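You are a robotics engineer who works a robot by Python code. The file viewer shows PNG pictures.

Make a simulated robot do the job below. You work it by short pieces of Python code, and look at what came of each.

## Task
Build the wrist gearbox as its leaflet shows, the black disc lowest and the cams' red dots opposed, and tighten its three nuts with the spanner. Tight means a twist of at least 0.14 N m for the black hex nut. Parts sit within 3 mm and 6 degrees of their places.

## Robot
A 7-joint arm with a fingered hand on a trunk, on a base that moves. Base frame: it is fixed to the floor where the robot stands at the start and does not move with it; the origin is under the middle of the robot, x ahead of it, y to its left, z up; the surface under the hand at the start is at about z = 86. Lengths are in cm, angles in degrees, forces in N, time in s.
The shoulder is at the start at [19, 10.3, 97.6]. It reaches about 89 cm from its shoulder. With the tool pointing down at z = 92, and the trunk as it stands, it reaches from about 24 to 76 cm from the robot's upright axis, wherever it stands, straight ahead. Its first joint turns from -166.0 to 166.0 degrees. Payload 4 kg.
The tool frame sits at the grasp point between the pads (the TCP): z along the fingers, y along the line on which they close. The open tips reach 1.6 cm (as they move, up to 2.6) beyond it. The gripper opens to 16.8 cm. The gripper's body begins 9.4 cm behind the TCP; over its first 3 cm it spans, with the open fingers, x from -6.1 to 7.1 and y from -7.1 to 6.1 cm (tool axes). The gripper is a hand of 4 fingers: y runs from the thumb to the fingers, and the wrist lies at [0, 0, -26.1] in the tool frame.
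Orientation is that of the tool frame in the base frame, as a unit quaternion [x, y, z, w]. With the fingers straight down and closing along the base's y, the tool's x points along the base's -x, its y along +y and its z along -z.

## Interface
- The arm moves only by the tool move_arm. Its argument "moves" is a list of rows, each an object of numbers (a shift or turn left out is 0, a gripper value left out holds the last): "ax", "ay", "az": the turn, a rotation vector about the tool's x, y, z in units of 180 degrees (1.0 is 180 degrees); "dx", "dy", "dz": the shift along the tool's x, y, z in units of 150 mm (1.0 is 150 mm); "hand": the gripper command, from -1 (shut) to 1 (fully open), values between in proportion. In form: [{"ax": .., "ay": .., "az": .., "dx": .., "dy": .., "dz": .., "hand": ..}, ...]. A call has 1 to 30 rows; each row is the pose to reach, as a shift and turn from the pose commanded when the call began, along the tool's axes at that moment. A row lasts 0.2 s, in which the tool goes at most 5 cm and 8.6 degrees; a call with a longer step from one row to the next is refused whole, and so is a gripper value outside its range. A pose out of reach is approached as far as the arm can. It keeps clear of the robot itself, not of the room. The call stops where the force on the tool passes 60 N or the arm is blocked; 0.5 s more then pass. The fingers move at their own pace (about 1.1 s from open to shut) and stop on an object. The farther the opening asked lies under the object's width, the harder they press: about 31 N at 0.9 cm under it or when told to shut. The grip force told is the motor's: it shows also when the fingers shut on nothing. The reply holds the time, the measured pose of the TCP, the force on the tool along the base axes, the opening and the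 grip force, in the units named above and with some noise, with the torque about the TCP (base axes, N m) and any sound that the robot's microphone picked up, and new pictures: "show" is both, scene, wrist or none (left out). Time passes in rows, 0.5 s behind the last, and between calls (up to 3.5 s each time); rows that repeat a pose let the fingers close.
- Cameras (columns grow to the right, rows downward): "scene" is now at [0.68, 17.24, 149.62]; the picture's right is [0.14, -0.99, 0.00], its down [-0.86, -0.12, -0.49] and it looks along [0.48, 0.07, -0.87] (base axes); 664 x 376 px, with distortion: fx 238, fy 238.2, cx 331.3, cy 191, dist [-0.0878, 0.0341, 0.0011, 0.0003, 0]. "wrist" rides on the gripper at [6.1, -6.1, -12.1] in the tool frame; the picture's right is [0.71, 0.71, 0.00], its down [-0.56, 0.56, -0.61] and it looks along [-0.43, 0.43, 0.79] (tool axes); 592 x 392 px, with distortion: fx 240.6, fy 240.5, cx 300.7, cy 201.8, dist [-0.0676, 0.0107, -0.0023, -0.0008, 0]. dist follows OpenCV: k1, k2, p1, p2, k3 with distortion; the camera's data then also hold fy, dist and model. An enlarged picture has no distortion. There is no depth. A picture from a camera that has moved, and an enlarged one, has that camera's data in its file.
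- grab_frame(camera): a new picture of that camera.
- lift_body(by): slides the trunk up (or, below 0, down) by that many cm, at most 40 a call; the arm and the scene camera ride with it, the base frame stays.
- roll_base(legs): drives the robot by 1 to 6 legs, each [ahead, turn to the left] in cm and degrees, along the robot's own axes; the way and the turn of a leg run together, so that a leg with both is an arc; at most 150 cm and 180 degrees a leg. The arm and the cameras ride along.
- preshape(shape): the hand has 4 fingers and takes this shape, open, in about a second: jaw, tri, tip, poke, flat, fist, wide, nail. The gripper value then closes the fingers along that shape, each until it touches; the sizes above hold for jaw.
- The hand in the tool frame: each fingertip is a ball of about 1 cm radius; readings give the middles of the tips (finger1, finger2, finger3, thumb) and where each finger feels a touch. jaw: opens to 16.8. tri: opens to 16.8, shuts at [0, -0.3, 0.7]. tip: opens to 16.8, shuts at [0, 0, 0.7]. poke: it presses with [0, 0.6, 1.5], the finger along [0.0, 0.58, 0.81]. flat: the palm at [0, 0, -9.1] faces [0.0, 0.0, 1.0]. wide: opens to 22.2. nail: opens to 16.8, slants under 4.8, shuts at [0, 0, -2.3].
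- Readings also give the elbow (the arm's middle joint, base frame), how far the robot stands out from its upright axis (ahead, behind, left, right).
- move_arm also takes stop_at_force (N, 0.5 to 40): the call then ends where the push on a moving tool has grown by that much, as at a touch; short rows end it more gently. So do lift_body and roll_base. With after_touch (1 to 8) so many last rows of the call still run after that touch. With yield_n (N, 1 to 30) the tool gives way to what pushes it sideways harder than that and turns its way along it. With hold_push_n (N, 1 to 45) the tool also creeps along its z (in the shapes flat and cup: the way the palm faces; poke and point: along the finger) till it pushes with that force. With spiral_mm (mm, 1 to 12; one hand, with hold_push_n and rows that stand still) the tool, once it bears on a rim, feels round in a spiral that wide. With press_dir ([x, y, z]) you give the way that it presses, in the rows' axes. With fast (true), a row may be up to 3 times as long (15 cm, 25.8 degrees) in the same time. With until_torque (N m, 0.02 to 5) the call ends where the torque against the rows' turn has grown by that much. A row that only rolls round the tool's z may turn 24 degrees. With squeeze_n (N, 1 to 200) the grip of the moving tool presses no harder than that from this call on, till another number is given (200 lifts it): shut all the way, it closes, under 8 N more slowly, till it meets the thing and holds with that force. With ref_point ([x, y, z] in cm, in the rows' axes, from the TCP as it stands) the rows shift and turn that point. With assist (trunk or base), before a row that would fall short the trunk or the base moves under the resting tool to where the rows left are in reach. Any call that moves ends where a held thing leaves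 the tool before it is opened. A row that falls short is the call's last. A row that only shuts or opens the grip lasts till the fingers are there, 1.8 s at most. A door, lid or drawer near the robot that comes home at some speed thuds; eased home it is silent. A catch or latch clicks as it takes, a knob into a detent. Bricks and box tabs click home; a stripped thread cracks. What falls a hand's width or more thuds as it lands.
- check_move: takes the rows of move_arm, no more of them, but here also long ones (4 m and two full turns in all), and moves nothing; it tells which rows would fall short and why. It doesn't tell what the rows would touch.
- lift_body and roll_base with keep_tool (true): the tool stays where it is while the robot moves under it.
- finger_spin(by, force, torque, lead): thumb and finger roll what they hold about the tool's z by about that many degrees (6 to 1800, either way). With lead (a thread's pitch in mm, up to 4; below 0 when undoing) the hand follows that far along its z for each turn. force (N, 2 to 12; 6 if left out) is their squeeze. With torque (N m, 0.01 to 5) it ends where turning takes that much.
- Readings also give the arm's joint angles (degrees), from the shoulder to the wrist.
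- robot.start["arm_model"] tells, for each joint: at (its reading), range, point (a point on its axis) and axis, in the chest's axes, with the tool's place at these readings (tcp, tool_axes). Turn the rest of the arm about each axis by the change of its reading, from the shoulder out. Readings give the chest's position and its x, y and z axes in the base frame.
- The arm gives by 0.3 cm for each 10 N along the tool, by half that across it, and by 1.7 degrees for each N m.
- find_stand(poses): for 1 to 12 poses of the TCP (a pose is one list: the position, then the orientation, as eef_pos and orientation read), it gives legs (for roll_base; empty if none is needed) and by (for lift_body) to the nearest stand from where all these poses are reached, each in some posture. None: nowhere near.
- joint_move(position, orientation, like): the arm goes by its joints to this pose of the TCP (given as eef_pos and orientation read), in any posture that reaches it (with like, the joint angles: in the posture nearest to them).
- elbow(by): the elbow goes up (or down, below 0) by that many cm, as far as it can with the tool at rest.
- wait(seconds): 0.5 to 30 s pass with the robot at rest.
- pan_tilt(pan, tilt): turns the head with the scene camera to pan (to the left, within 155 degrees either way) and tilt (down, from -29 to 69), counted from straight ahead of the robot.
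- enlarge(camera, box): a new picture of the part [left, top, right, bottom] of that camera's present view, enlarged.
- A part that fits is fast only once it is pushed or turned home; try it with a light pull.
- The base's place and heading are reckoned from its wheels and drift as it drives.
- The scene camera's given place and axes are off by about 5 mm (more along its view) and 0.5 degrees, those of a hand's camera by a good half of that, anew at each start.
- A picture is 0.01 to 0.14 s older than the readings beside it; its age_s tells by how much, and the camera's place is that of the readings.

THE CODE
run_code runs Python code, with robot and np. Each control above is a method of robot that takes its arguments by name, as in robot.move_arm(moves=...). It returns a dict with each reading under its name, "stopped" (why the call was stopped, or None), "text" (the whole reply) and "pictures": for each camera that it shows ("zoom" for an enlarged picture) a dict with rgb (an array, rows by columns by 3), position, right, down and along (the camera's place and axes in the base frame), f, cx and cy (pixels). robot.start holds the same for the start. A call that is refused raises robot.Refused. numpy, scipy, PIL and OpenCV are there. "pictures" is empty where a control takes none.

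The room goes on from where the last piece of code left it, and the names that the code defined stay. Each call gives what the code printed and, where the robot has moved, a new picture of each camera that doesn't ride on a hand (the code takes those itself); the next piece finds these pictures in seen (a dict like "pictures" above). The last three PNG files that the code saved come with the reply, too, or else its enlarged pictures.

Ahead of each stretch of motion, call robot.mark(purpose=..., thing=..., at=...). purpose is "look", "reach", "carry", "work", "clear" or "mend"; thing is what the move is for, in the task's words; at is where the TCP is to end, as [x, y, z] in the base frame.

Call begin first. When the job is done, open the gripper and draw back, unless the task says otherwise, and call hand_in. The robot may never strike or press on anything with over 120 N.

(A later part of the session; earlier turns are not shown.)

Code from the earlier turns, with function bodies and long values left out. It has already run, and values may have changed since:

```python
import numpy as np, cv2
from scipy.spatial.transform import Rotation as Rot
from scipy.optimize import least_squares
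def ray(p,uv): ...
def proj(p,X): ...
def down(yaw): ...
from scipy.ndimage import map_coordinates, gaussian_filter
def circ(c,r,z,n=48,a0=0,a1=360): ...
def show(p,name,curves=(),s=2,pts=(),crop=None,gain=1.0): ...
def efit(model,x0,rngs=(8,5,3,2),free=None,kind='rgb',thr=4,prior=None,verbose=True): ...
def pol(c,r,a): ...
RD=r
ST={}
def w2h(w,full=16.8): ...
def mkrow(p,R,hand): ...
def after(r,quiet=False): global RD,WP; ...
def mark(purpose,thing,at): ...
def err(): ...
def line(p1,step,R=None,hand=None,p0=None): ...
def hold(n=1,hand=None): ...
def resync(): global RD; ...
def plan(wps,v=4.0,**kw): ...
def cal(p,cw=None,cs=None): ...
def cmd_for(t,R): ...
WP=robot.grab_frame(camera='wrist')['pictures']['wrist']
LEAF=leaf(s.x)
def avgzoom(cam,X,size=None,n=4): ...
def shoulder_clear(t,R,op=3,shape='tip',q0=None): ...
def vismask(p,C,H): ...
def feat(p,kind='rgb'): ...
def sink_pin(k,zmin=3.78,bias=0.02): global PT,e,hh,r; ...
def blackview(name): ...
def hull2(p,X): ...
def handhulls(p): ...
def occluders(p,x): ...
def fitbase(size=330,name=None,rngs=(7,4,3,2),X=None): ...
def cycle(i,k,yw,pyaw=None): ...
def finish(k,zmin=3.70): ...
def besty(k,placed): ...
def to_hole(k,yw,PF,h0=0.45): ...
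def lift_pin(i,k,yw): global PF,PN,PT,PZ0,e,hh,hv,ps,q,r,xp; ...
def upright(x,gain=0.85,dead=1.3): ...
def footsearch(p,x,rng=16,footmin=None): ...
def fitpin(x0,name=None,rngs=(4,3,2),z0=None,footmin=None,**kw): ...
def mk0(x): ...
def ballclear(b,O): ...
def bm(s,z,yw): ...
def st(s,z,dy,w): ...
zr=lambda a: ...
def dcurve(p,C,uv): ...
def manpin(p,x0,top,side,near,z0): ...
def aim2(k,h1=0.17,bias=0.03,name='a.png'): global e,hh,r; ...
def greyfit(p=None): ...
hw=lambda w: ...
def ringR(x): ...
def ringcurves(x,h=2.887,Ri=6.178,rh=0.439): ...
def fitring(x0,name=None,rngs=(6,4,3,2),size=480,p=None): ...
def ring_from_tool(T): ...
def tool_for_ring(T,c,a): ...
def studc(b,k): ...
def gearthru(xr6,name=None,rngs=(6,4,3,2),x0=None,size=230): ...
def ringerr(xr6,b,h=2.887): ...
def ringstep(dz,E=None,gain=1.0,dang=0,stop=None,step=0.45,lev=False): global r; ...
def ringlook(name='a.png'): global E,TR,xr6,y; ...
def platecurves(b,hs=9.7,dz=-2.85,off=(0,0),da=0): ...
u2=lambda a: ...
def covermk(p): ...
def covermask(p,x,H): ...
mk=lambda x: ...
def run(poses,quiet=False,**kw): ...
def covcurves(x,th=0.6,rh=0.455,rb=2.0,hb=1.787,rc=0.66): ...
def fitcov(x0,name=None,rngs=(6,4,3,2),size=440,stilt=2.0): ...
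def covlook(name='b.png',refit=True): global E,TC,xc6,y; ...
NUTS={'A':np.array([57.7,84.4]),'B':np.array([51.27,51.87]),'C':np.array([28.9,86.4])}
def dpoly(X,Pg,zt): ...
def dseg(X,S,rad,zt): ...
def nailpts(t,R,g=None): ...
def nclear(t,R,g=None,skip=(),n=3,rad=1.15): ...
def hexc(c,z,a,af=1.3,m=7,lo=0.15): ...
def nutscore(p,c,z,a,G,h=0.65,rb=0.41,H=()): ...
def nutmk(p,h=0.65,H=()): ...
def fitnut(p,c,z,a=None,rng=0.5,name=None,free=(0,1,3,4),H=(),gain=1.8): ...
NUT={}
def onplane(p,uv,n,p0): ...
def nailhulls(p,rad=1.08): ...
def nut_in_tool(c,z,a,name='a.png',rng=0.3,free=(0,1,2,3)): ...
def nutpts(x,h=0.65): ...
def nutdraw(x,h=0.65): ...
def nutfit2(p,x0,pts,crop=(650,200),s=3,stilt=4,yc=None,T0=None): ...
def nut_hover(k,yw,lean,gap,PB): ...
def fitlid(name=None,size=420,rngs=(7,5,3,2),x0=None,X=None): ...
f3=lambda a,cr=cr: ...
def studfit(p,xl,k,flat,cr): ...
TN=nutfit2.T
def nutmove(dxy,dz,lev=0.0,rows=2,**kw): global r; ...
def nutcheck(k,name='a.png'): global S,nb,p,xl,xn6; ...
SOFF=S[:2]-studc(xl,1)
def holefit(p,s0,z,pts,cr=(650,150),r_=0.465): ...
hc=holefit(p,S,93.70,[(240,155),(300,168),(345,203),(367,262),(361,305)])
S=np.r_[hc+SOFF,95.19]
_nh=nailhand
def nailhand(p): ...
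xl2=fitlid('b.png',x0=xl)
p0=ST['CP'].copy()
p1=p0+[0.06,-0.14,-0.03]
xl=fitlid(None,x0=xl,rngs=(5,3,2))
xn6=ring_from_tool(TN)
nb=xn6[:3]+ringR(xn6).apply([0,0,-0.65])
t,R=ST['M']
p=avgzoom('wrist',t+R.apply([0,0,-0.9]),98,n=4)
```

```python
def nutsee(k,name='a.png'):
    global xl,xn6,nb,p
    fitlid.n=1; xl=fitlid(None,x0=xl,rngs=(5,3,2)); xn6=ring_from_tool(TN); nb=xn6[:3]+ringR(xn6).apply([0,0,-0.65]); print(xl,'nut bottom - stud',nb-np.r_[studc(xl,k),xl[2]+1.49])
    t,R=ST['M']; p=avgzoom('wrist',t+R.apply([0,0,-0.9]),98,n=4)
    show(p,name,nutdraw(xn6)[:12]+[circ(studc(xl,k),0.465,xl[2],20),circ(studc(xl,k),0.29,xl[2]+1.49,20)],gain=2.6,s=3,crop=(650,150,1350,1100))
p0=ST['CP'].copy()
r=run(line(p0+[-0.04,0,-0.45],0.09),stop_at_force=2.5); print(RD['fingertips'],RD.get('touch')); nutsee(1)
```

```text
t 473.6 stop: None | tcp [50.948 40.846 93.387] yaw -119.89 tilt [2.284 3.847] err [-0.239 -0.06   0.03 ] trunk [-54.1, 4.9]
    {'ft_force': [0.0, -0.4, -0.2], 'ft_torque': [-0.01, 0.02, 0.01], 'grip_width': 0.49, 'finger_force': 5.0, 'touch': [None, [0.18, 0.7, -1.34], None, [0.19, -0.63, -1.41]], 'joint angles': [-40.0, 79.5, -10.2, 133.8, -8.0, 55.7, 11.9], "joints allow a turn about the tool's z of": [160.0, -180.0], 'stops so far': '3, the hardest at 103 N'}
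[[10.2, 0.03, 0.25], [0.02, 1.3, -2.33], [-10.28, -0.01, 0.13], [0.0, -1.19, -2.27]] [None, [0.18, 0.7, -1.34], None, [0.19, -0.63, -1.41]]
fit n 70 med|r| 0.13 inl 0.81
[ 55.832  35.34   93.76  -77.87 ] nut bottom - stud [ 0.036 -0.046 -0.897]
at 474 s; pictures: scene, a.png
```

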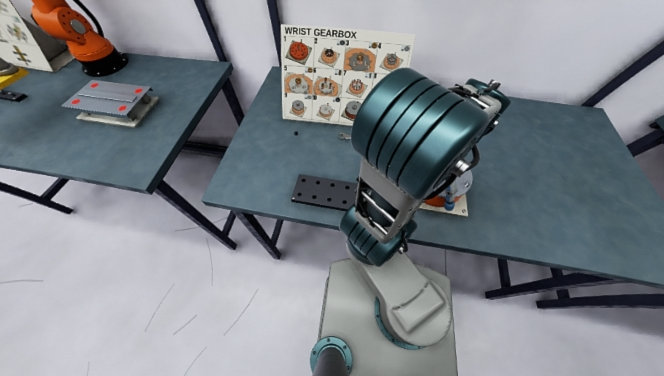

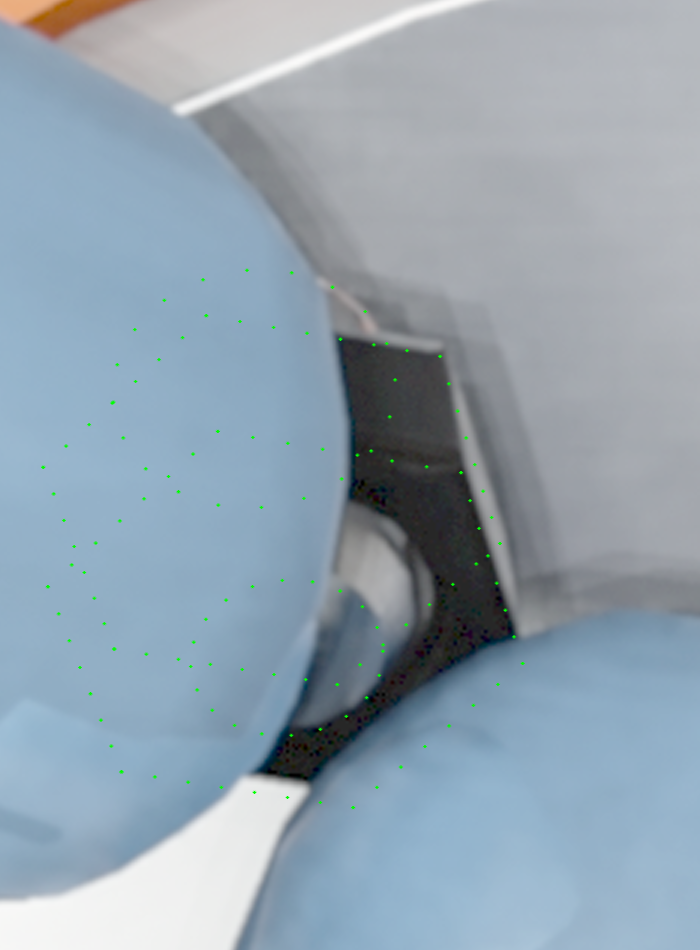

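```python
p0=ST['CP'].copy()
r=run(line(p0+[0,0.02,-0.4],0.1),stop_at_force=2.5); print(RD['fingertips'],RD.get('touch')); print(RD['text'][-300:]); nutsee(1)
```

```text
t 474.8 stop: stopped in row 3: the force on the tool changed by as much as was asked; the commanded pose now lies on the row's line, as far along as the tool got | tcp [50.923 40.704 93.3  ] yaw -119.79 tilt [2.284 3.908] err [-0.264 -0.223  0.342] trunk [-54.2, 4.8]
    {'ft_force': [-0.2, -0.6, -0.1], 'ft_torque': [0.0, 0.01, -0.01], 'grip_width': 0.49, 'finger_force': 4.9, 'touch': [None, [0.26, 0.7, -1.37], None, [0.23, -0.52, -1.4]], 'joint angles': [-40.0, 79.5, -10.1, 134.0, -8.0, 55.4, 11.9], "joints allow a turn about the tool's z of": [160.0, -190.0], 'stops so far': '3, the hardest at 103 N', 'stopped in row 3': "the force on the tool changed by as much as was asked; the commanded pose now lies on the row's line, as far along as the tool got"}
   resync cmd [51.212 40.889 93.296] yaw -120.01 tilt [2.284 4.106] meas-cmd [-0.289 -0.185  0.004]
[[10.2, 0.03, 0.25], [0.02, 1.3, -2.33], [-10.28, -0.01, 0.13], [0.0, -1.19, -2.27]] [None, [0.26, 0.7, -1.37], None, [0.23, -0.52, -1.4]]
est axes: [[0.9664, 0.2572, 0.0], [-0.2572, 0.9664, -0.0001], [-0.0001, 0.0001, 1.0]]
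head pan, tilt: [7.8, 60.8]
stops so far: 3, the hardest at 103 N
stopped in row 3: the force on the tool changed by as much as was asked; the commanded pose now lies on the row's line, as far along as the tool got
fit n 72 med|r| 0.16 inl 0.83
[ 55.832  35.176  93.765 -77.87 ] nut bottom - stud [ 0.011 -0.026 -0.989]
at 475 s; pictures: scene, a.png
```

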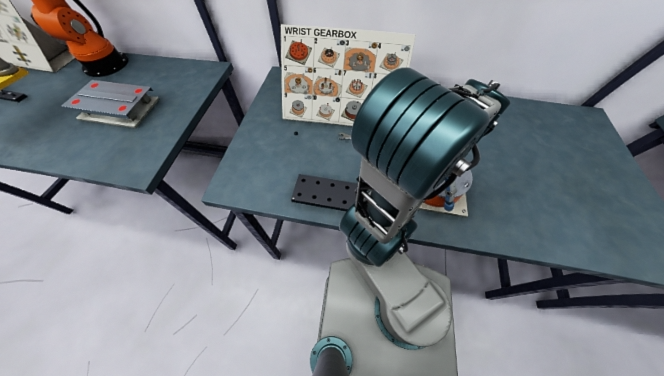

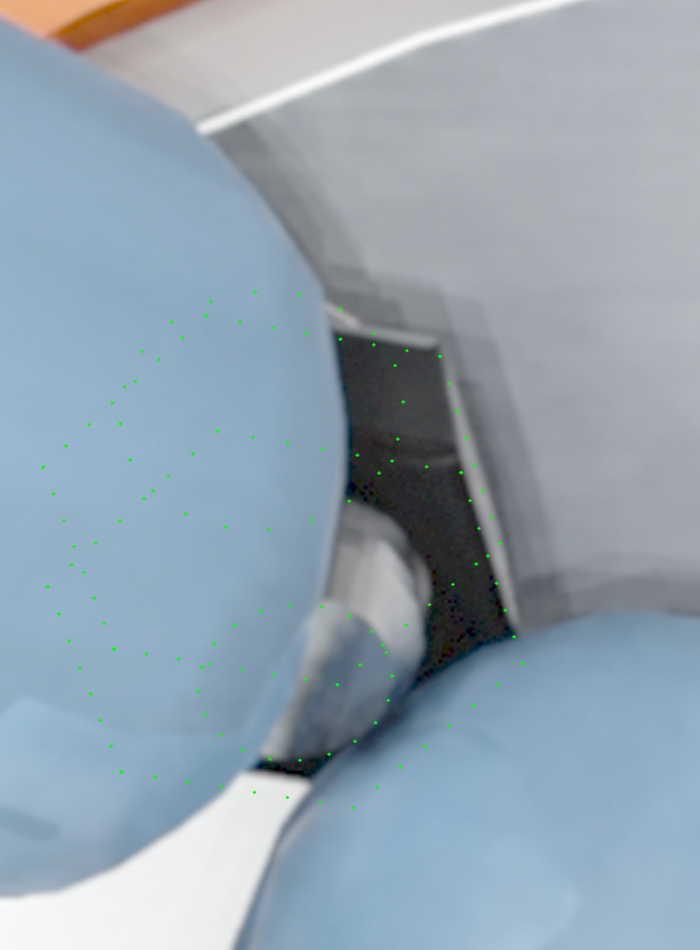

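```python
r=run(hold(1,w2h(2.5)),squeeze_n=200); print(RD['fingertips'],RD.get('touch')); print(RD['text'][-200:])
xl=fitlid(None,x0=xl,rngs=(5,3,2)); s0=studc(xl,1); print(xl,s0)
p=avgzoom('wrist',np.r_[s0,xl[2]+0.8],98,n=5); show(p,'a.png',[circ(s0,0.465,xl[2],20),circ(s0,0.29,xl[2]+1.49,20)],gain=1.8)
```

```text
t 476.1 stop: None | tcp [50.929 40.711 93.291] yaw -119.79 tilt [2.264 3.897] err [-0.283 -0.177 -0.005] trunk [-54.2, 4.8]
    {'ft_force': [-0.6, -0.1, 0.0], 'mean force': [0.09, 0.02, 0.09], 'ft_torque': [0.03, -0.02, 0.01], 'grip_width': 2.54, 'finger_force': 0.1, 'joint angles': [-40.0, 79.5, -10.0, 134.0, -8.0, 55.4, 11.9], "joints allow a turn about the tool's z of": [160.0, -190.0], 'stops so far': '3, the hardest at 103 N'}
[[12.26, 0.03, -1.22], [0.04, 2.2, -2.52], [-12.36, 0.07, -1.22], [-0.01, -2.22, -2.41]] None
 26.7, 26.7]
chest position: [11.84, 33.23, 105.8]
chest axes: [[0.9663, 0.2573, 0.0], [-0.2573, 0.9663, -0.0001], [0.0, 0.0001, 1.0]]
head pan, tilt: [7.8, 60.8]
stops so far: 3, the hardest at 103 N
fit n 74 med|r| 0.14 inl 0.81
[ 55.837  35.178  93.785 -77.87 ] [51.007 40.518]
at 476 s; pictures: scene, a.png
```

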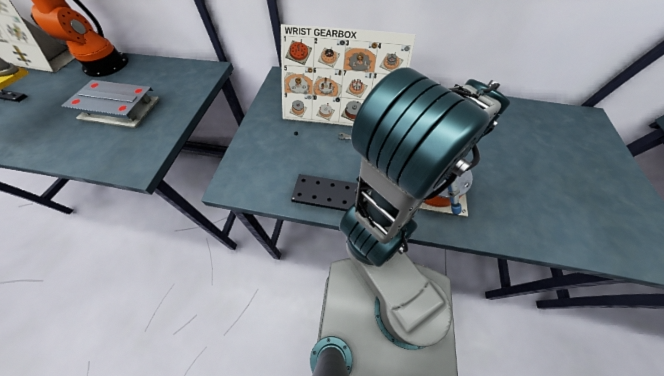

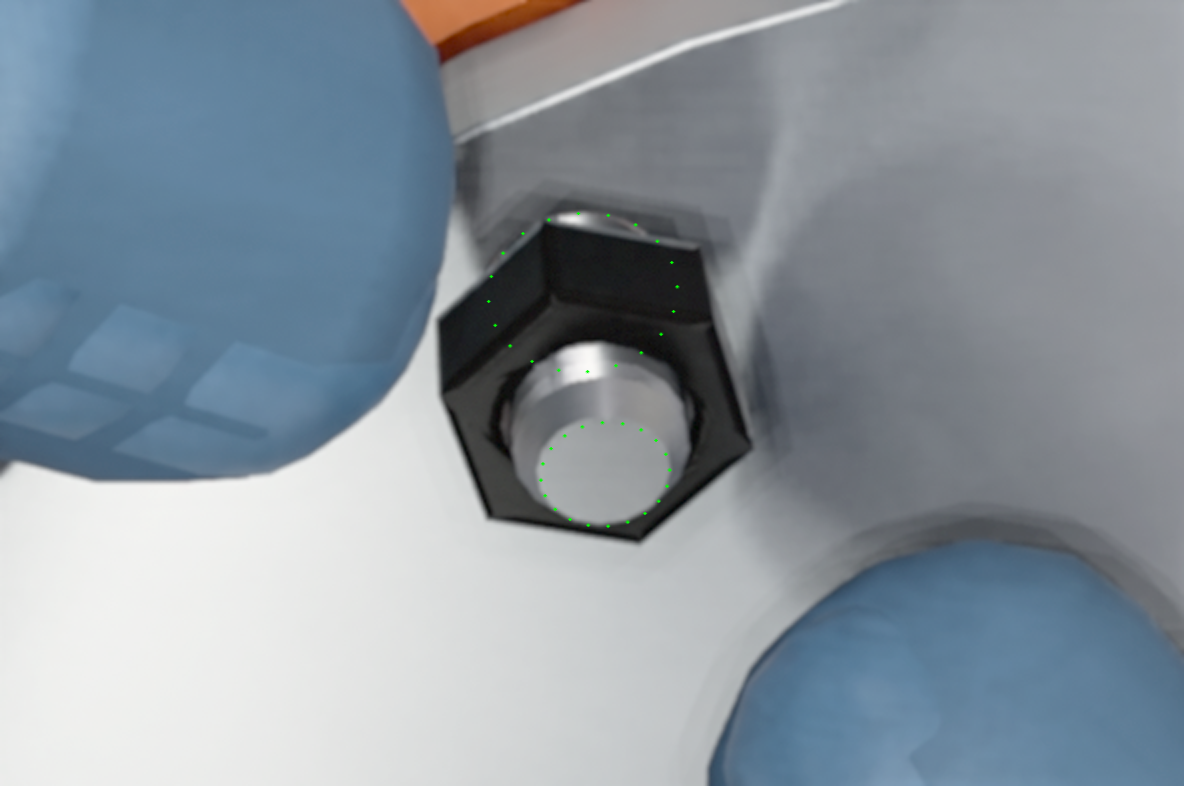

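```python
def studtop(p,s0,z):
    F=feat(p,'rgb'); G=np.sqrt((np.gradient(F,axis=0)**2).sum(2)+(np.gradient(F,axis=1)**2).sum(2)); best=[]
    for a in np.arange(-0.24,0.241,0.015):
        for b in np.arange(-0.24,0.241,0.015):
            uv=proj(p,np.vstack([circ(s0+[a,b],0.29,z,32),circ(s0+[a,b],0.39,z-0.29,32)])); best.append((np.sqrt(np.minimum(map_coordinates(G,[uv[:,1],uv[:,0]],order=1,mode='nearest'),10)).mean(),a,b))
    s,a,b=max(best); return efit(lambda x:[(p,circ(x,0.29,z,40),True)],s0+[a,b],rngs=(2,1.5),thr=0.7,verbose=False)
def nutonstud(k,name='a.png',p=None,zc=None,s0=None,arng=None):
    "height of the nut's bottom over the cover, and the direction of a flat"
    zc=xl[2] if zc is None else zc; s0=studc(xl,k) if s0 is None else s0
    p=p or avgzoom('wrist',np.r_[s0,zc+0.7],98,n=5); s=studtop(p,s0,zc+1.49); H=nailhulls(p)+[hull2(p,np.vstack([circ(s,0.42,zc+1.2,16),circ(s,0.32,zc+1.5,16)]))]
    F=feat(p,'rgb'); G=np.sqrt((np.gradient(F,axis=0)**2).sum(2)+(np.gradient(F,axis=1)**2).sum(2)); vv=p['position'][:2]-s; vv/=np.linalg.norm(vv)
    def sil(x,ref):
        T=hexc(x[:2],x[2],x[3],m=9); Bt=hexc(x[:2],x[2]-0.65,x[3],m=9); return [Bt[j] if pol((0,0),1,ref+60+60*j)@vv>0.05 else T[j] for j in range(6)]
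    def sc(z,a):
        C=np.vstack(sil(np.r_[s,z,a],a)); uv=proj(p,C); return np.sqrt(np.minimum(map_coordinates(G,[uv[:,1],uv[:,0]],order=1,mode='nearest'),25)).mean()
    b=max((sc(zc+0.65+h,a),h,a) for h in np.arange(-0.15,0.8,0.025) for a in np.arange(0,60,2.))
    x0=np.r_[s,zc+0.65+b[1],b[2]]; ms=[vismask(p,C,H) for C in sil(x0,b[2])]; mk=lambda x:[(p,C,False,m) for C,m in zip(sil(x,b[2]),ms)]
    x=efit(mk,x0,rngs=(3,2),thr=1,verbose=False,prior=lambda x:np.r_[(x[:2]-s)/0.004]); h=x[2]-0.65-zc
    print('stud',s,'nut: gap %.3f  flat dir %.1f'%(h,x[3]%60)); nutonstud.s=s; nutonstud.p=p
    if name: show(p,name,[q[1][q[3]] for q in mk(x)]+[circ(s,0.29,zc+1.49,20)],gain=1.8)
    return h,x[3]%60
h,a=nutonstud(1,p=p)
```

```text
stud [50.989 40.536] nut: gap 0.475  flat dir 31.1
at 476 s; pictures: a.png
```

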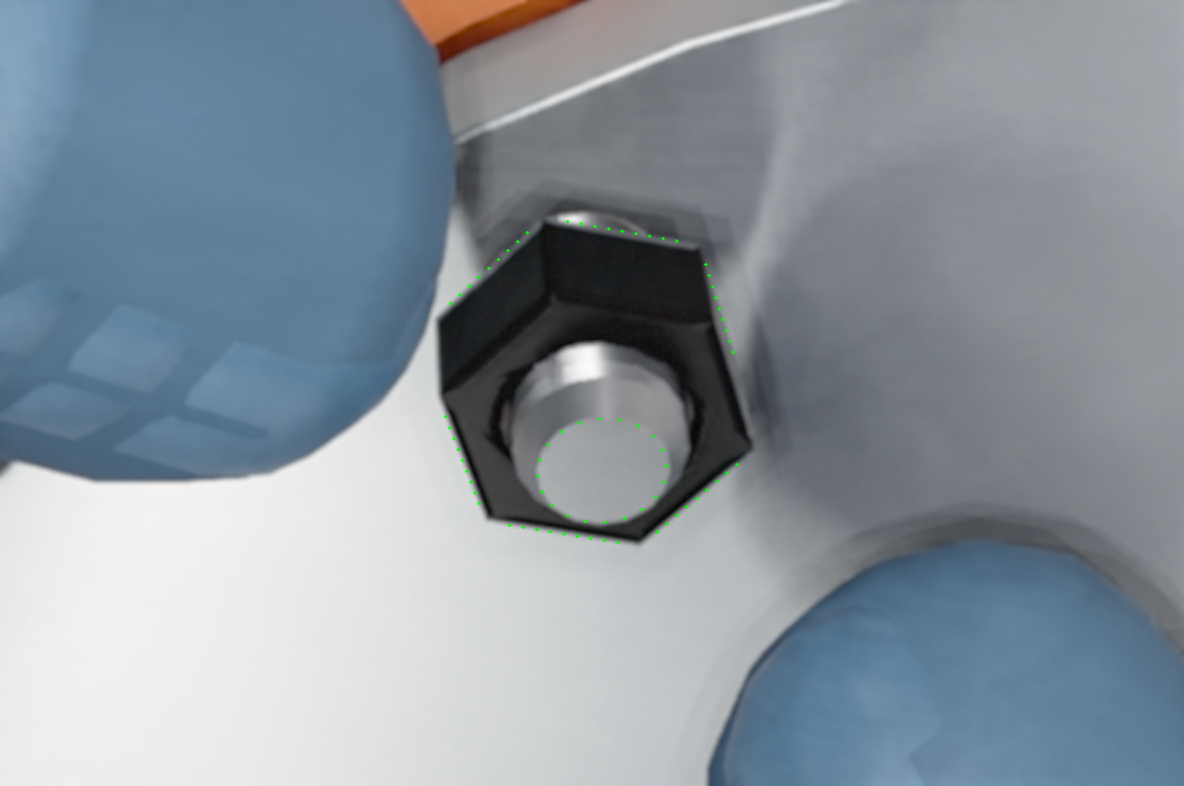

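```python
s=nutonstud.s; Rs=down(-119); tg,Rc=np.r_[s,xl[2]+1.3]-Rs.apply([0,0.08,-2.38])-err(),Rs
p0=ST['CP'].copy(); Rr=ST['CR']; D=(Rc*Rr.inv()).as_rotvec(); print(tg-p0)
mark('work','black hex nut',tg)
r=run([(p0+(tg-p0)*f,Rot.from_rotvec(D*f)*Rr,None) for f in (0.55,1)]); print(RD['fingertips'],RD.get('touch'))
xl=fitlid(None,x0=xl,rngs=(5,3,2)); print(xl); h,a=nutonstud(1); t,R=ST['M']; print('stud in tool',R.inv().apply(np.r_[nutonstud.s,xl[2]+0.8]-t))
```

```text
[-0.01  -0.136 -0.586]
t 476.9 stop: None | tcp [51.098 40.645 92.754] yaw -118.79 tilt [ 0.141 -0.052] err [-0.104 -0.107  0.043] trunk [-54.2, 4.8]
    {'ft_force': [-0.2, -1.2, 0.7], 'ft_torque': [0.03, -0.01, 0.03], 'grip_width': 2.54, 'finger_force': 0.0, 'joint angles': [-42.1, 75.1, -7.5, 132.5, 0.0, 54.9, 10.8], "joints allow a turn about the tool's z of": [160.0, -190.0], 'stops so far': '3, the hardest at 103 N'}
[[12.37, 0.04, -1.29], [0.04, 2.2, -2.52], [-12.42, -0.02, -1.29], [-0.01, -2.22, -2.41]] None
fit n 74 med|r| 0.15 inl 0.81
[ 55.928  35.226  93.822 -77.87 ]
stud [51.079 40.583] nut: gap 0.479  flat dir 31.1
stud in tool [-0.062  0.019 -1.869]
at 477 s; pictures: scene, a.png
```

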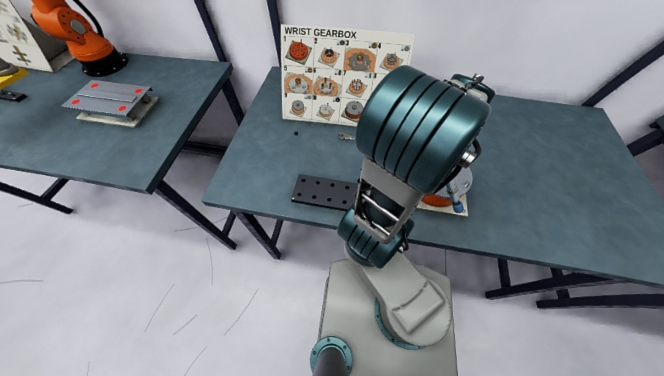

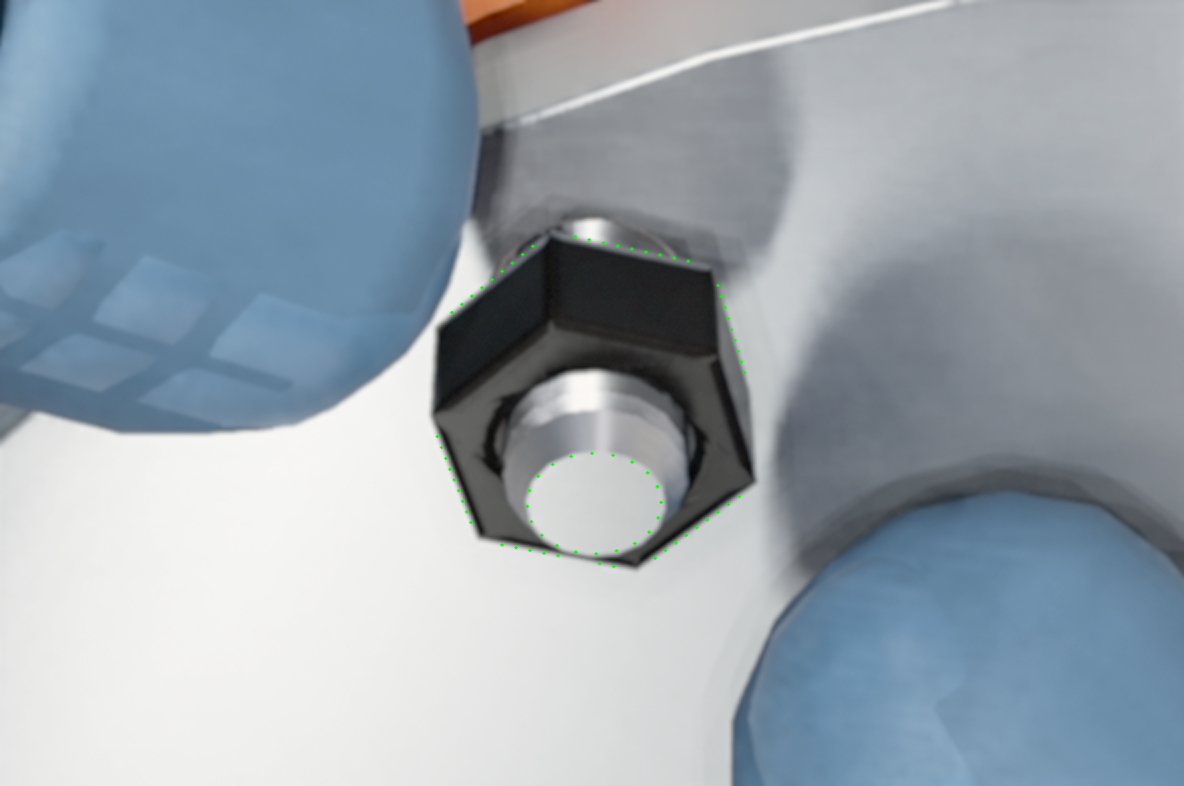

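```python
r=robot.finger_spin(by=25,force=4,lead=1.25); print(r['text']); after(r,True); resync()
h,a=nutonstud(1)
```

```text
t: 483.2
eef_pos: [51.05, 40.56, 92.73]
orientation: [0.951, 0.31, 0.003, 0.001]
ft_force: [0.1, 0.4, 0.0]
mean force: [-0.09, 0.03, -0.05]
ft_torque: [-0.01, 0.01, 0.01]
grip_width: 1.72
finger_force: 0.0
shape: nail
fingertips: [[12.39, 0.03, -1.21], [-0.02, 1.76, -2.3], [-12.39, -0.04, -1.2], [0.01, -1.83, -2.46]]
joint angles: [-43.0, 76.1, -7.2, 132.1, -0.1, 55.0, 35.9]
elbow: [26.76, 48.54, 132.08]
trunk travel left (down, up): [-54.2, 4.8]
robot x, y, heading: [12.23, 32.88, 14.9]
stands out: [53.0, 26.1, 26.7, 26.7]
chest position: [11.84, 33.23, 105.8]
chest axes: [[0.9663, 0.2572, 0.0], [-0.2572, 0.9663, -0.0001], [0.0, 0.0001, 1.0]]
head pan, tilt: [7.8, 60.8]
stops so far: 3, the hardest at 103 N
fingers rolled: 25.0
strokes: 1
   resync cmd [51.254 40.696 92.67 ] yaw -144.00 tilt [-0.011  0.015] meas-cmd [-0.293  0.052  0.082]
stud [50.978 40.69 ] nut: gap 0.444  flat dir 11.2
at 483 s; pictures: scene, a.png
```

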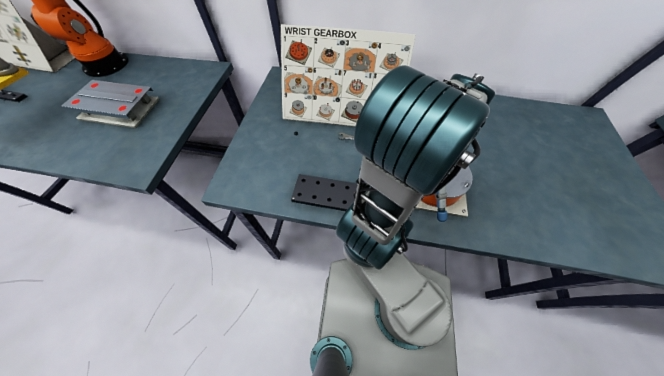

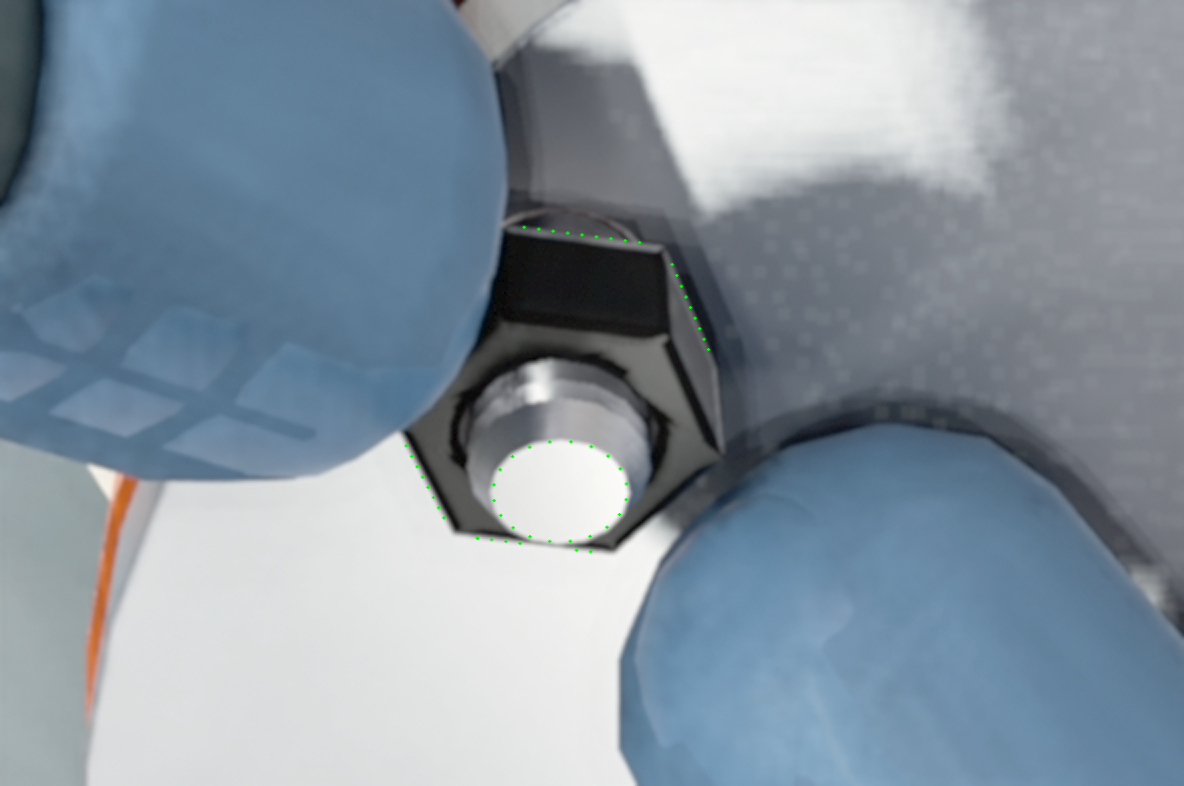

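```python
NGO={'tip':(2.2,-2.4),'kn':(7.5,-5.05),'sp':(12.5,-1.35)}; ZC=93.72
for yw in (-104,-98,-92,-86,-80): print(yw,nclear(np.r_[NUT['A'][:2],84.8],down(yw),NGO,rad=1.3))
Rn=down(-96); hv=np.r_[NUT['A'][:2],88.3]; p0=ST['CP'].copy(); R0_=ST['CR']
ps=plan([(p0+[0,0,1.6],None,w2h(2.5),0.9),(p0+[0,0.8,4.6],None,None,2.0),(np.r_[53,58,97],zr(22)*R0_,None),(np.r_[hv[:2]+[-1.6,-4],93.5],Rn,None),(hv,Rn,None,2.0)],blend=1.2,v=4.5,w=8)
print(len(ps),[nclear(p_,R_,NGO,skip=('stud1',))[0] for p_,R_,_ in ps],min(shoulder_clear(p_,R_,2)[0] for p_,R_,_ in ps))
print(robot.check_move(moves=[mkrow(*q_) for q_ in ps+[(np.r_[hv[:2],84.5],Rn,None)]])['text'])
```

```text
-104 [(0.5, 'leaf', 'f2'), (4.03, 'leaf', 'body'), (5.84, 'span', 's-')]
-98 [(0.21, 'leaf', 'f2'), (4.03, 'leaf', 'body'), (4.56, 'span', 's-')]
-92 [(-0.02, 'leaf', 'f2'), (3.35, 'span', 's-'), (4.03, 'leaf', 'body')]
-86 [(-0.18, 'leaf', 'f2'), (2.27, 'span', 's-'), (4.03, 'leaf', 'body')]
-80 [(-0.27, 'leaf', 'f2'), (1.46, 'span', 's-'), (4.03, 'leaf', 'body')]
18 [(0.45, 'boss', 'f2'), (1.22, 'boss', 'f2'), (2.7, 'boss', 'f2'), (4.19, 'boss', 'f2'), (4.74, 'gear', 'f2'), (5.79, 'gear', 's-'), (6.05, 'gear', 's-'), (7.1, 'gear', 's-'), (8.79, 'gear', 's-'), (8.62, 'rack', 's-'), (8.94, 'rack', 's-'), (8.67, 'leaf', 's+'), (7.8, 'leaf', 's+'), (6.81, 'leaf', 'f2'), (5.5, 'leaf', 'f2'), (4.12, 'leaf', 'f2'), (2.74, 'leaf', 'f2'), (2.08, 'leaf', 'f2')] 20.9
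every row is in reach
fingertips at the last pose, as now bent (base frame): [[59.1, 97.1, 85.8], [59.5, 84.5, 86.9], [56.5, 72.4, 85.8], [56.0, 84.9, 87.0]]
at 483 s; pictures: scene
```

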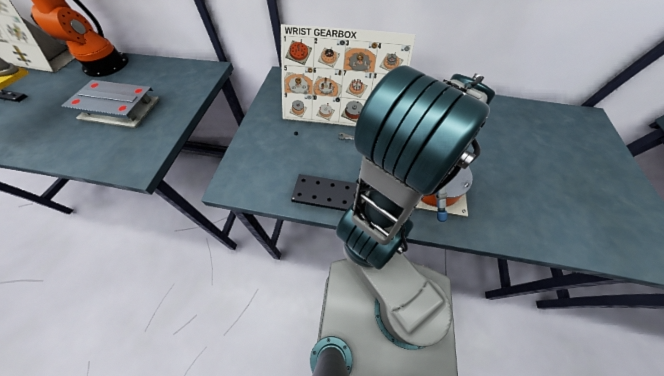

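```python
Rn=down(-109)
ps=plan([(p0+[0,0,1.6],None,w2h(2.5),0.9),(p0+[0,0.8,4.6],None,None,2.0),(np.r_[53,58,97],zr(16)*R0_,None),(np.r_[hv[:2]+[-1.6,-4],93.5],Rn,None),(hv,Rn,None,2.0)],blend=1.2,v=4.5,w=8)
mark('reach','black hex nut',np.r_[NUT['A'][:2],84.9])
r=run(ps); print(RD['fingertips'])
p=avgzoom('wrist',np.r_[NUT['A'][:2],86.5],98,n=4); xn=fitnut(p,NUT['A'][:2],86.68,a=52,rng=0.6,name='a.png',free=(0,1,2,3),gain=2.2); print(xn)
W=cal(WP); s_=np.linspace(0,1,60)[:,None]; show(W,'b.png',[LEAF[0]+(LEAF[1]-LEAF[0])*s_,LEAF[0]+(LEAF[3]-LEAF[0])*s_])
p=avgzoom('scene',np.r_[NUTS['B'],86.4],30,n=4); NUT['B']=fitnut(p,NUTS['B'],86.72,name='c.png'); print(NUT['B'])
```

```text
t 487.3 stop: None | tcp [57.646 84.783 88.42 ] yaw -109.15 tilt [-0.117 -0.205] err [-0.278 -0.001  0.12 ] trunk [-54.2, 4.8]
    {'ft_force': [0.8, -0.1, 0.4], 'ft_torque': [0.02, 0.01, 0.0], 'grip_width': 2.51, 'finger_force': 0.0, 'joint angles': [-53.4, 22.7, 44.0, 68.6, 0.2, 67.6, 64.5], "joints allow a turn about the tool's z of": [110.0, -250.0], 'stops so far': '3, the hardest at 103 N'}
[[12.41, -0.02, -1.3], [0.0, 2.15, -2.3], [-12.39, -0.04, -1.2], [-0.06, -2.23, -2.38]]
[58.    84.785 86.754 52.699  0.41 ]
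[51.176 51.822 86.72  13.243  0.456]
at 487 s; pictures: scene, a.png, b.png, c.png
```

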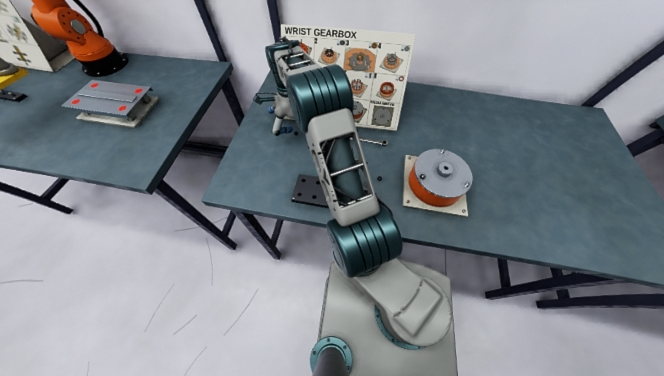

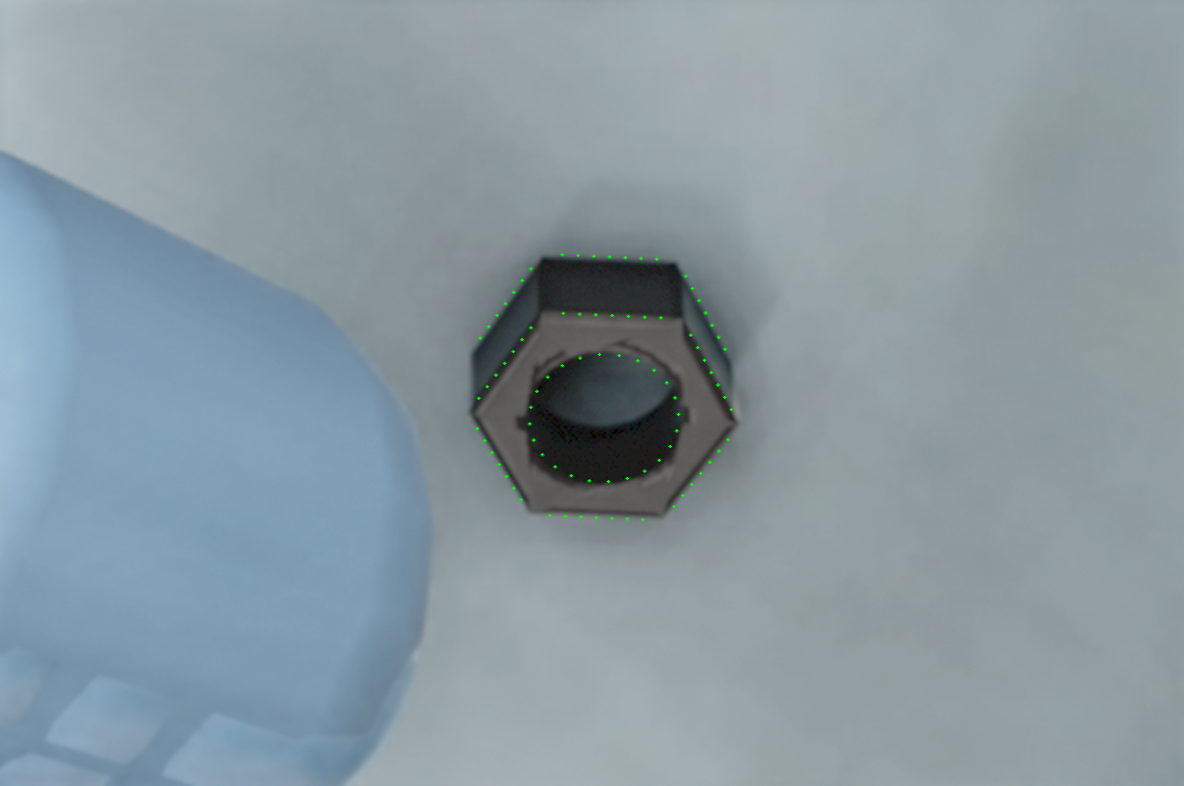

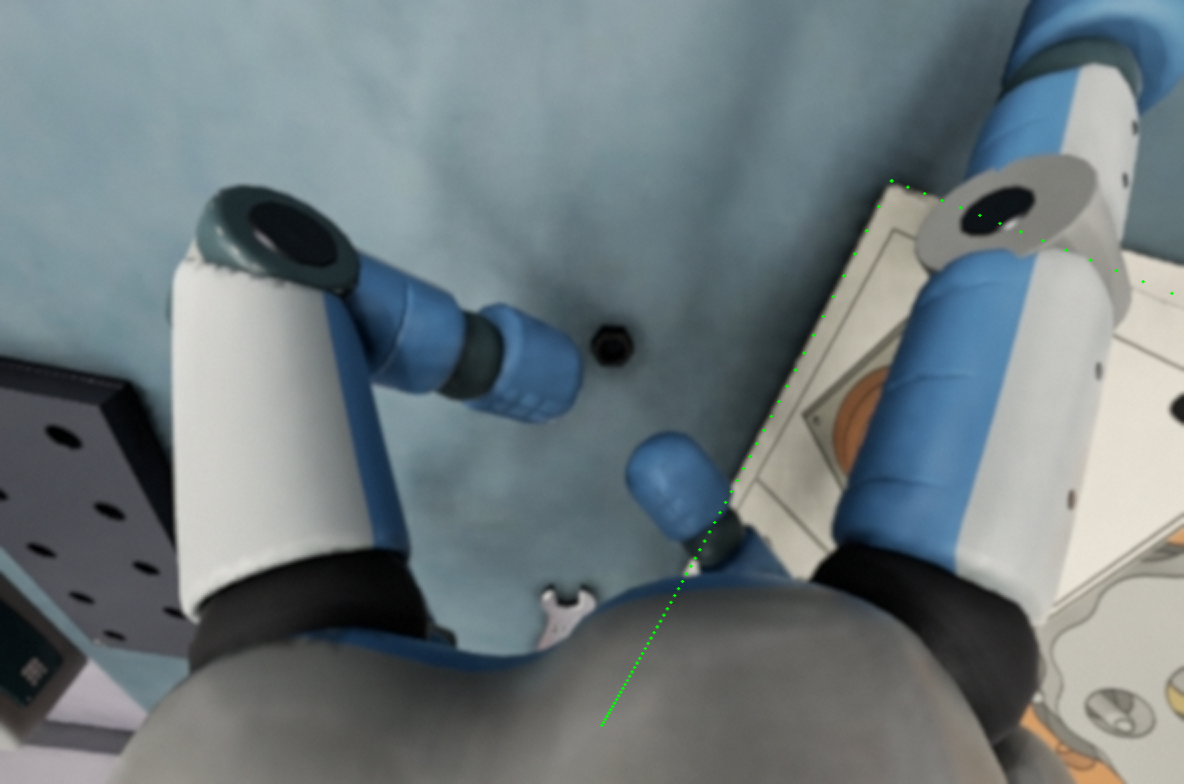

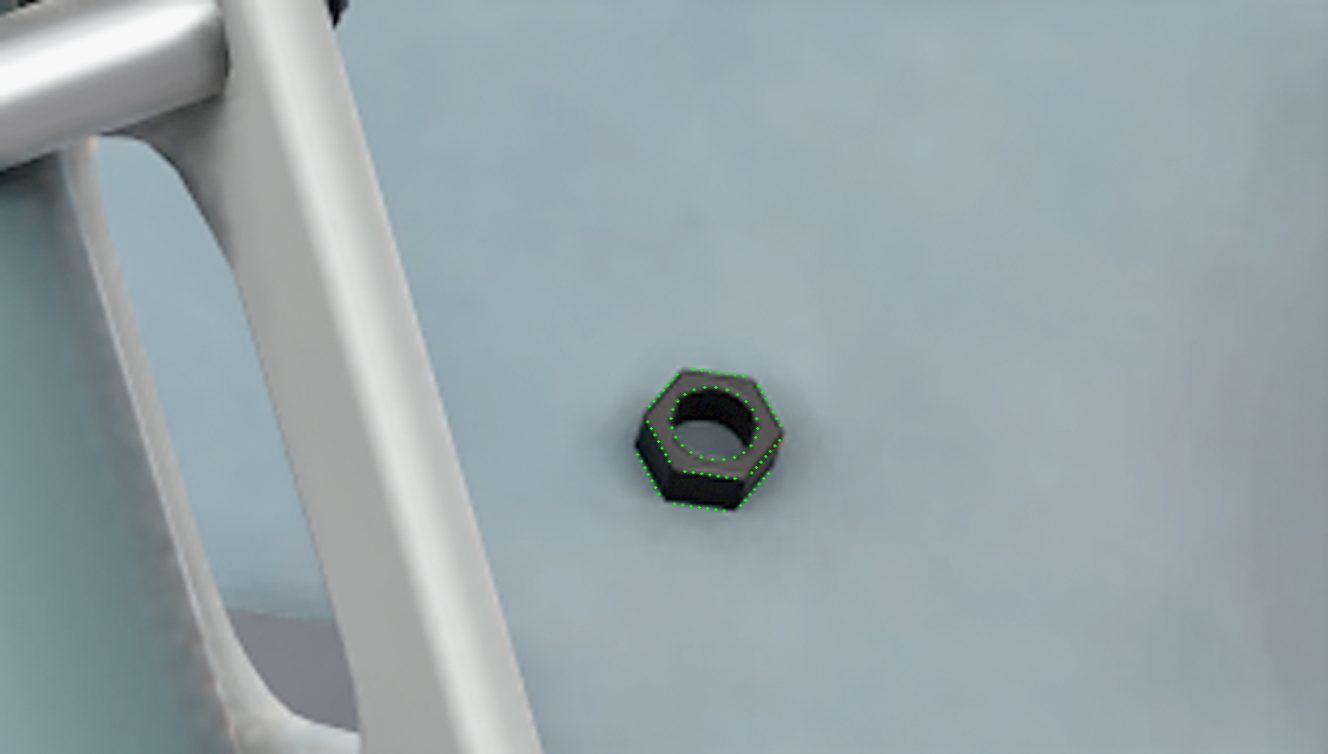

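```python
def nutdown(xn,y0,y1,force=16,depth=1.5):
    global r
    zt=xn[2]-0.65; R0_=down(y0); tg,Rc=cmd_for(np.r_[xn[:2],zt-0.2]-R0_.apply([0,0.03,0]),R0_); p0=ST['CP'].copy()
    r=run([(p0+(tg-p0)*np.array([min(1,f*2)]*2+[f]),Rc,w2h(2.1)) for f in (0.4,0.8,1)]); print(RD['fingertips'],RD.get('touch'))
    x,q=nut_in_tool(xn[:2],xn[2],xn[3],name=None); t,R=ST['M']; d=np.r_[x[:2]-t[:2],0]-R.apply([0,0.03,0])*[1,1,0]; n=int(depth/0.15); p0=ST['CP'].copy(); Rc=ST['CR']
    r=run([(p0+d*min(1,(i+1)/3)+[0,0,-depth*(i+1)/n],zr((y1-y0)*(i+1)/n)*Rc,None) for i in range(n)],stop_at_force=force); print(RD['fingertips'],RD.get('touch'))
    return nut_in_tool(x[:2],x[2],x[3])
xn,q=nutdown(xn,-109,-103)
```

```text
t 488.4 stop: None | tcp [58.034 84.853 85.755] yaw -109.11 tilt [0.083 0.302] err [-0.215  0.056 -0.029] trunk [-54.2, 4.8]
    {'ft_force': [-0.9, -0.3, -0.8], 'ft_torque': [0.0, -0.03, 0.0], 'grip_width': 2.1, 'finger_force': 0.0, 'joint angles': [-53.4, 23.2, 46.1, 70.4, -0.4, 63.2, 64.6], "joints allow a turn about the tool's z of": [110.0, -250.0], 'stops so far': '3, the hardest at 103 N'}
[[12.44, 0.01, -1.1], [-0.03, 1.93, -2.41], [-12.36, -0.01, -1.32], [0.02, -1.97, -2.36]] None
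nut [58.185 84.697 86.535 52.75   0.41 ] top in tool [-0.093  0.193 -0.781] tips mid [-0.005 -0.02  -2.385] flat vs pinch 11.9
t 491.1 stop: stopped in row 10: the force on the tool changed by as much as was asked; the commanded pose now lies on the row's line, as far along as the tool got | tcp [58.15  84.586 85.445] yaw -104.52 tilt [ 0.021 -0.33 ] err [-0.222 -0.064  1.161] trunk [-54.2, 4.8]
    {'ft_force': [-0.1, 0.5, 7.7], 'ft_torque': [-0.15, 0.04, -0.3], 'grip_width': 2.14, 'finger_force': 0.0, 'touch': [[12.5, 0.04, -0.55], None, [-12.43, 0.07, -0.52], None], 'joint angles': [-52.5, 21.8, 46.8, 69.9, 0.6, 63.4, 59.5], "joints allow a turn about the tool's z of": [120.0, -240.0], 'stops so far': '3, the hardest at 103 N', 'stopped in row 10': "the force on the tool changed by as much as was asked; the commanded pose now lies on the row's line, as far along as the tool got"}
   resync cmd [58.271 84.742 85.063] yaw -103.45 tilt [0.098 0.203] meas-cmd [-0.12  -0.156  0.382]
[[12.51, 0.02, -1.37], [-0.03, 1.93, -2.41], [-12.36, -0.01, -1.32], [0.02, -1.97, -2.36]] [[12.5, 0.04, -0.55], None, [-12.43, 0.07, -0.52], None]
nut [58.132 84.581 86.594 52.537  0.41 ] top in tool [-0.016 -0.015 -1.149] tips mid [-0.005 -0.02  -2.385] flat vs pinch 7.1
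at 491 s; pictures: scene, a.png
```

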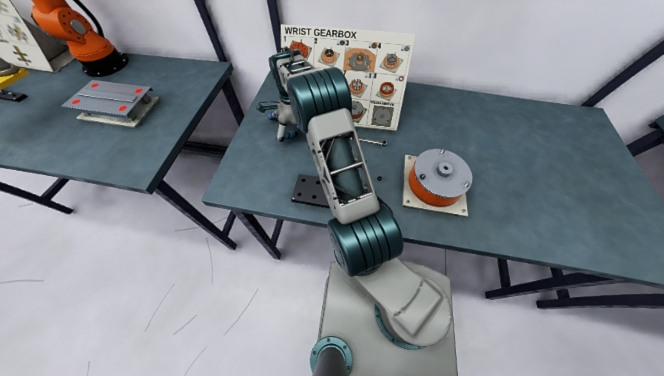

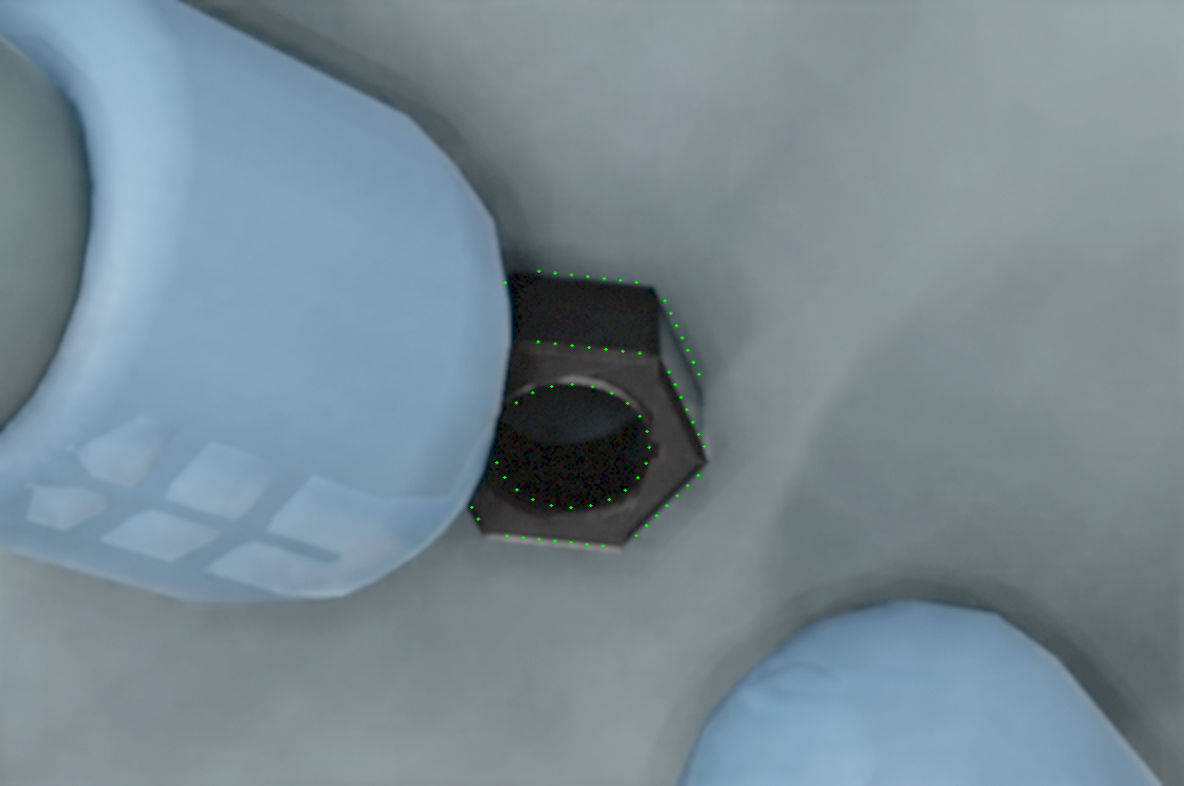

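```python
p0=ST['CP'].copy(); Rc=ST['CR']
r=run([(p0,zr(a_)*Rc,None) for a_ in (0.5,1,1.5,2,2,2,2)],hold_push_n=26); print(RD['fingertips'],RD.get('touch'))
xn,q=nut_in_tool(xn[:2],xn[2],xn[3])
```

```text
t 493.0 stop: None | tcp [58.264 84.66  85.124] yaw -103.33 tilt [0.546 0.388] err [-0.007 -0.083  0.061] trunk [-54.2, 4.8]
    {'ft_force': [-0.8, 1.4, 26.8], 'mean force': [-1.26, 1.14, 25.68], 'ft_torque': [-0.25, 0.01, -0.98], 'grip_width': 2.14, 'finger_force': 0.1, 'touch': [[12.53, 0.04, -0.69], None, [-12.67, 0.02, -0.84], None], 'joint angles': [-52.4, 21.9, 46.8, 70.6, 0.2, 62.1, 58.6], "joints allow a turn about the tool's z of": [120.0, -240.0], 'stops so far': '3, the hardest at 103 N'}
   resync cmd [58.276 84.786 83.876] yaw -101.46 tilt [0.089 0.196] meas-cmd [-0.012 -0.127  1.248]
[[12.51, 0.02, -1.37], [-0.03, 1.93, -2.41], [-12.7, 0.06, -1.63], [0.02, -1.97, -2.36]] [[12.53, 0.04, -0.69], None, [-12.67, 0.02, -0.84], None]
nut [58.197 84.607 86.461 52.813  0.41 ] top in tool [-0.054 -0.043 -1.338] tips mid [-0.005 -0.02  -2.385] flat vs pinch 6.1
at 493 s; pictures: scene, a.png
```

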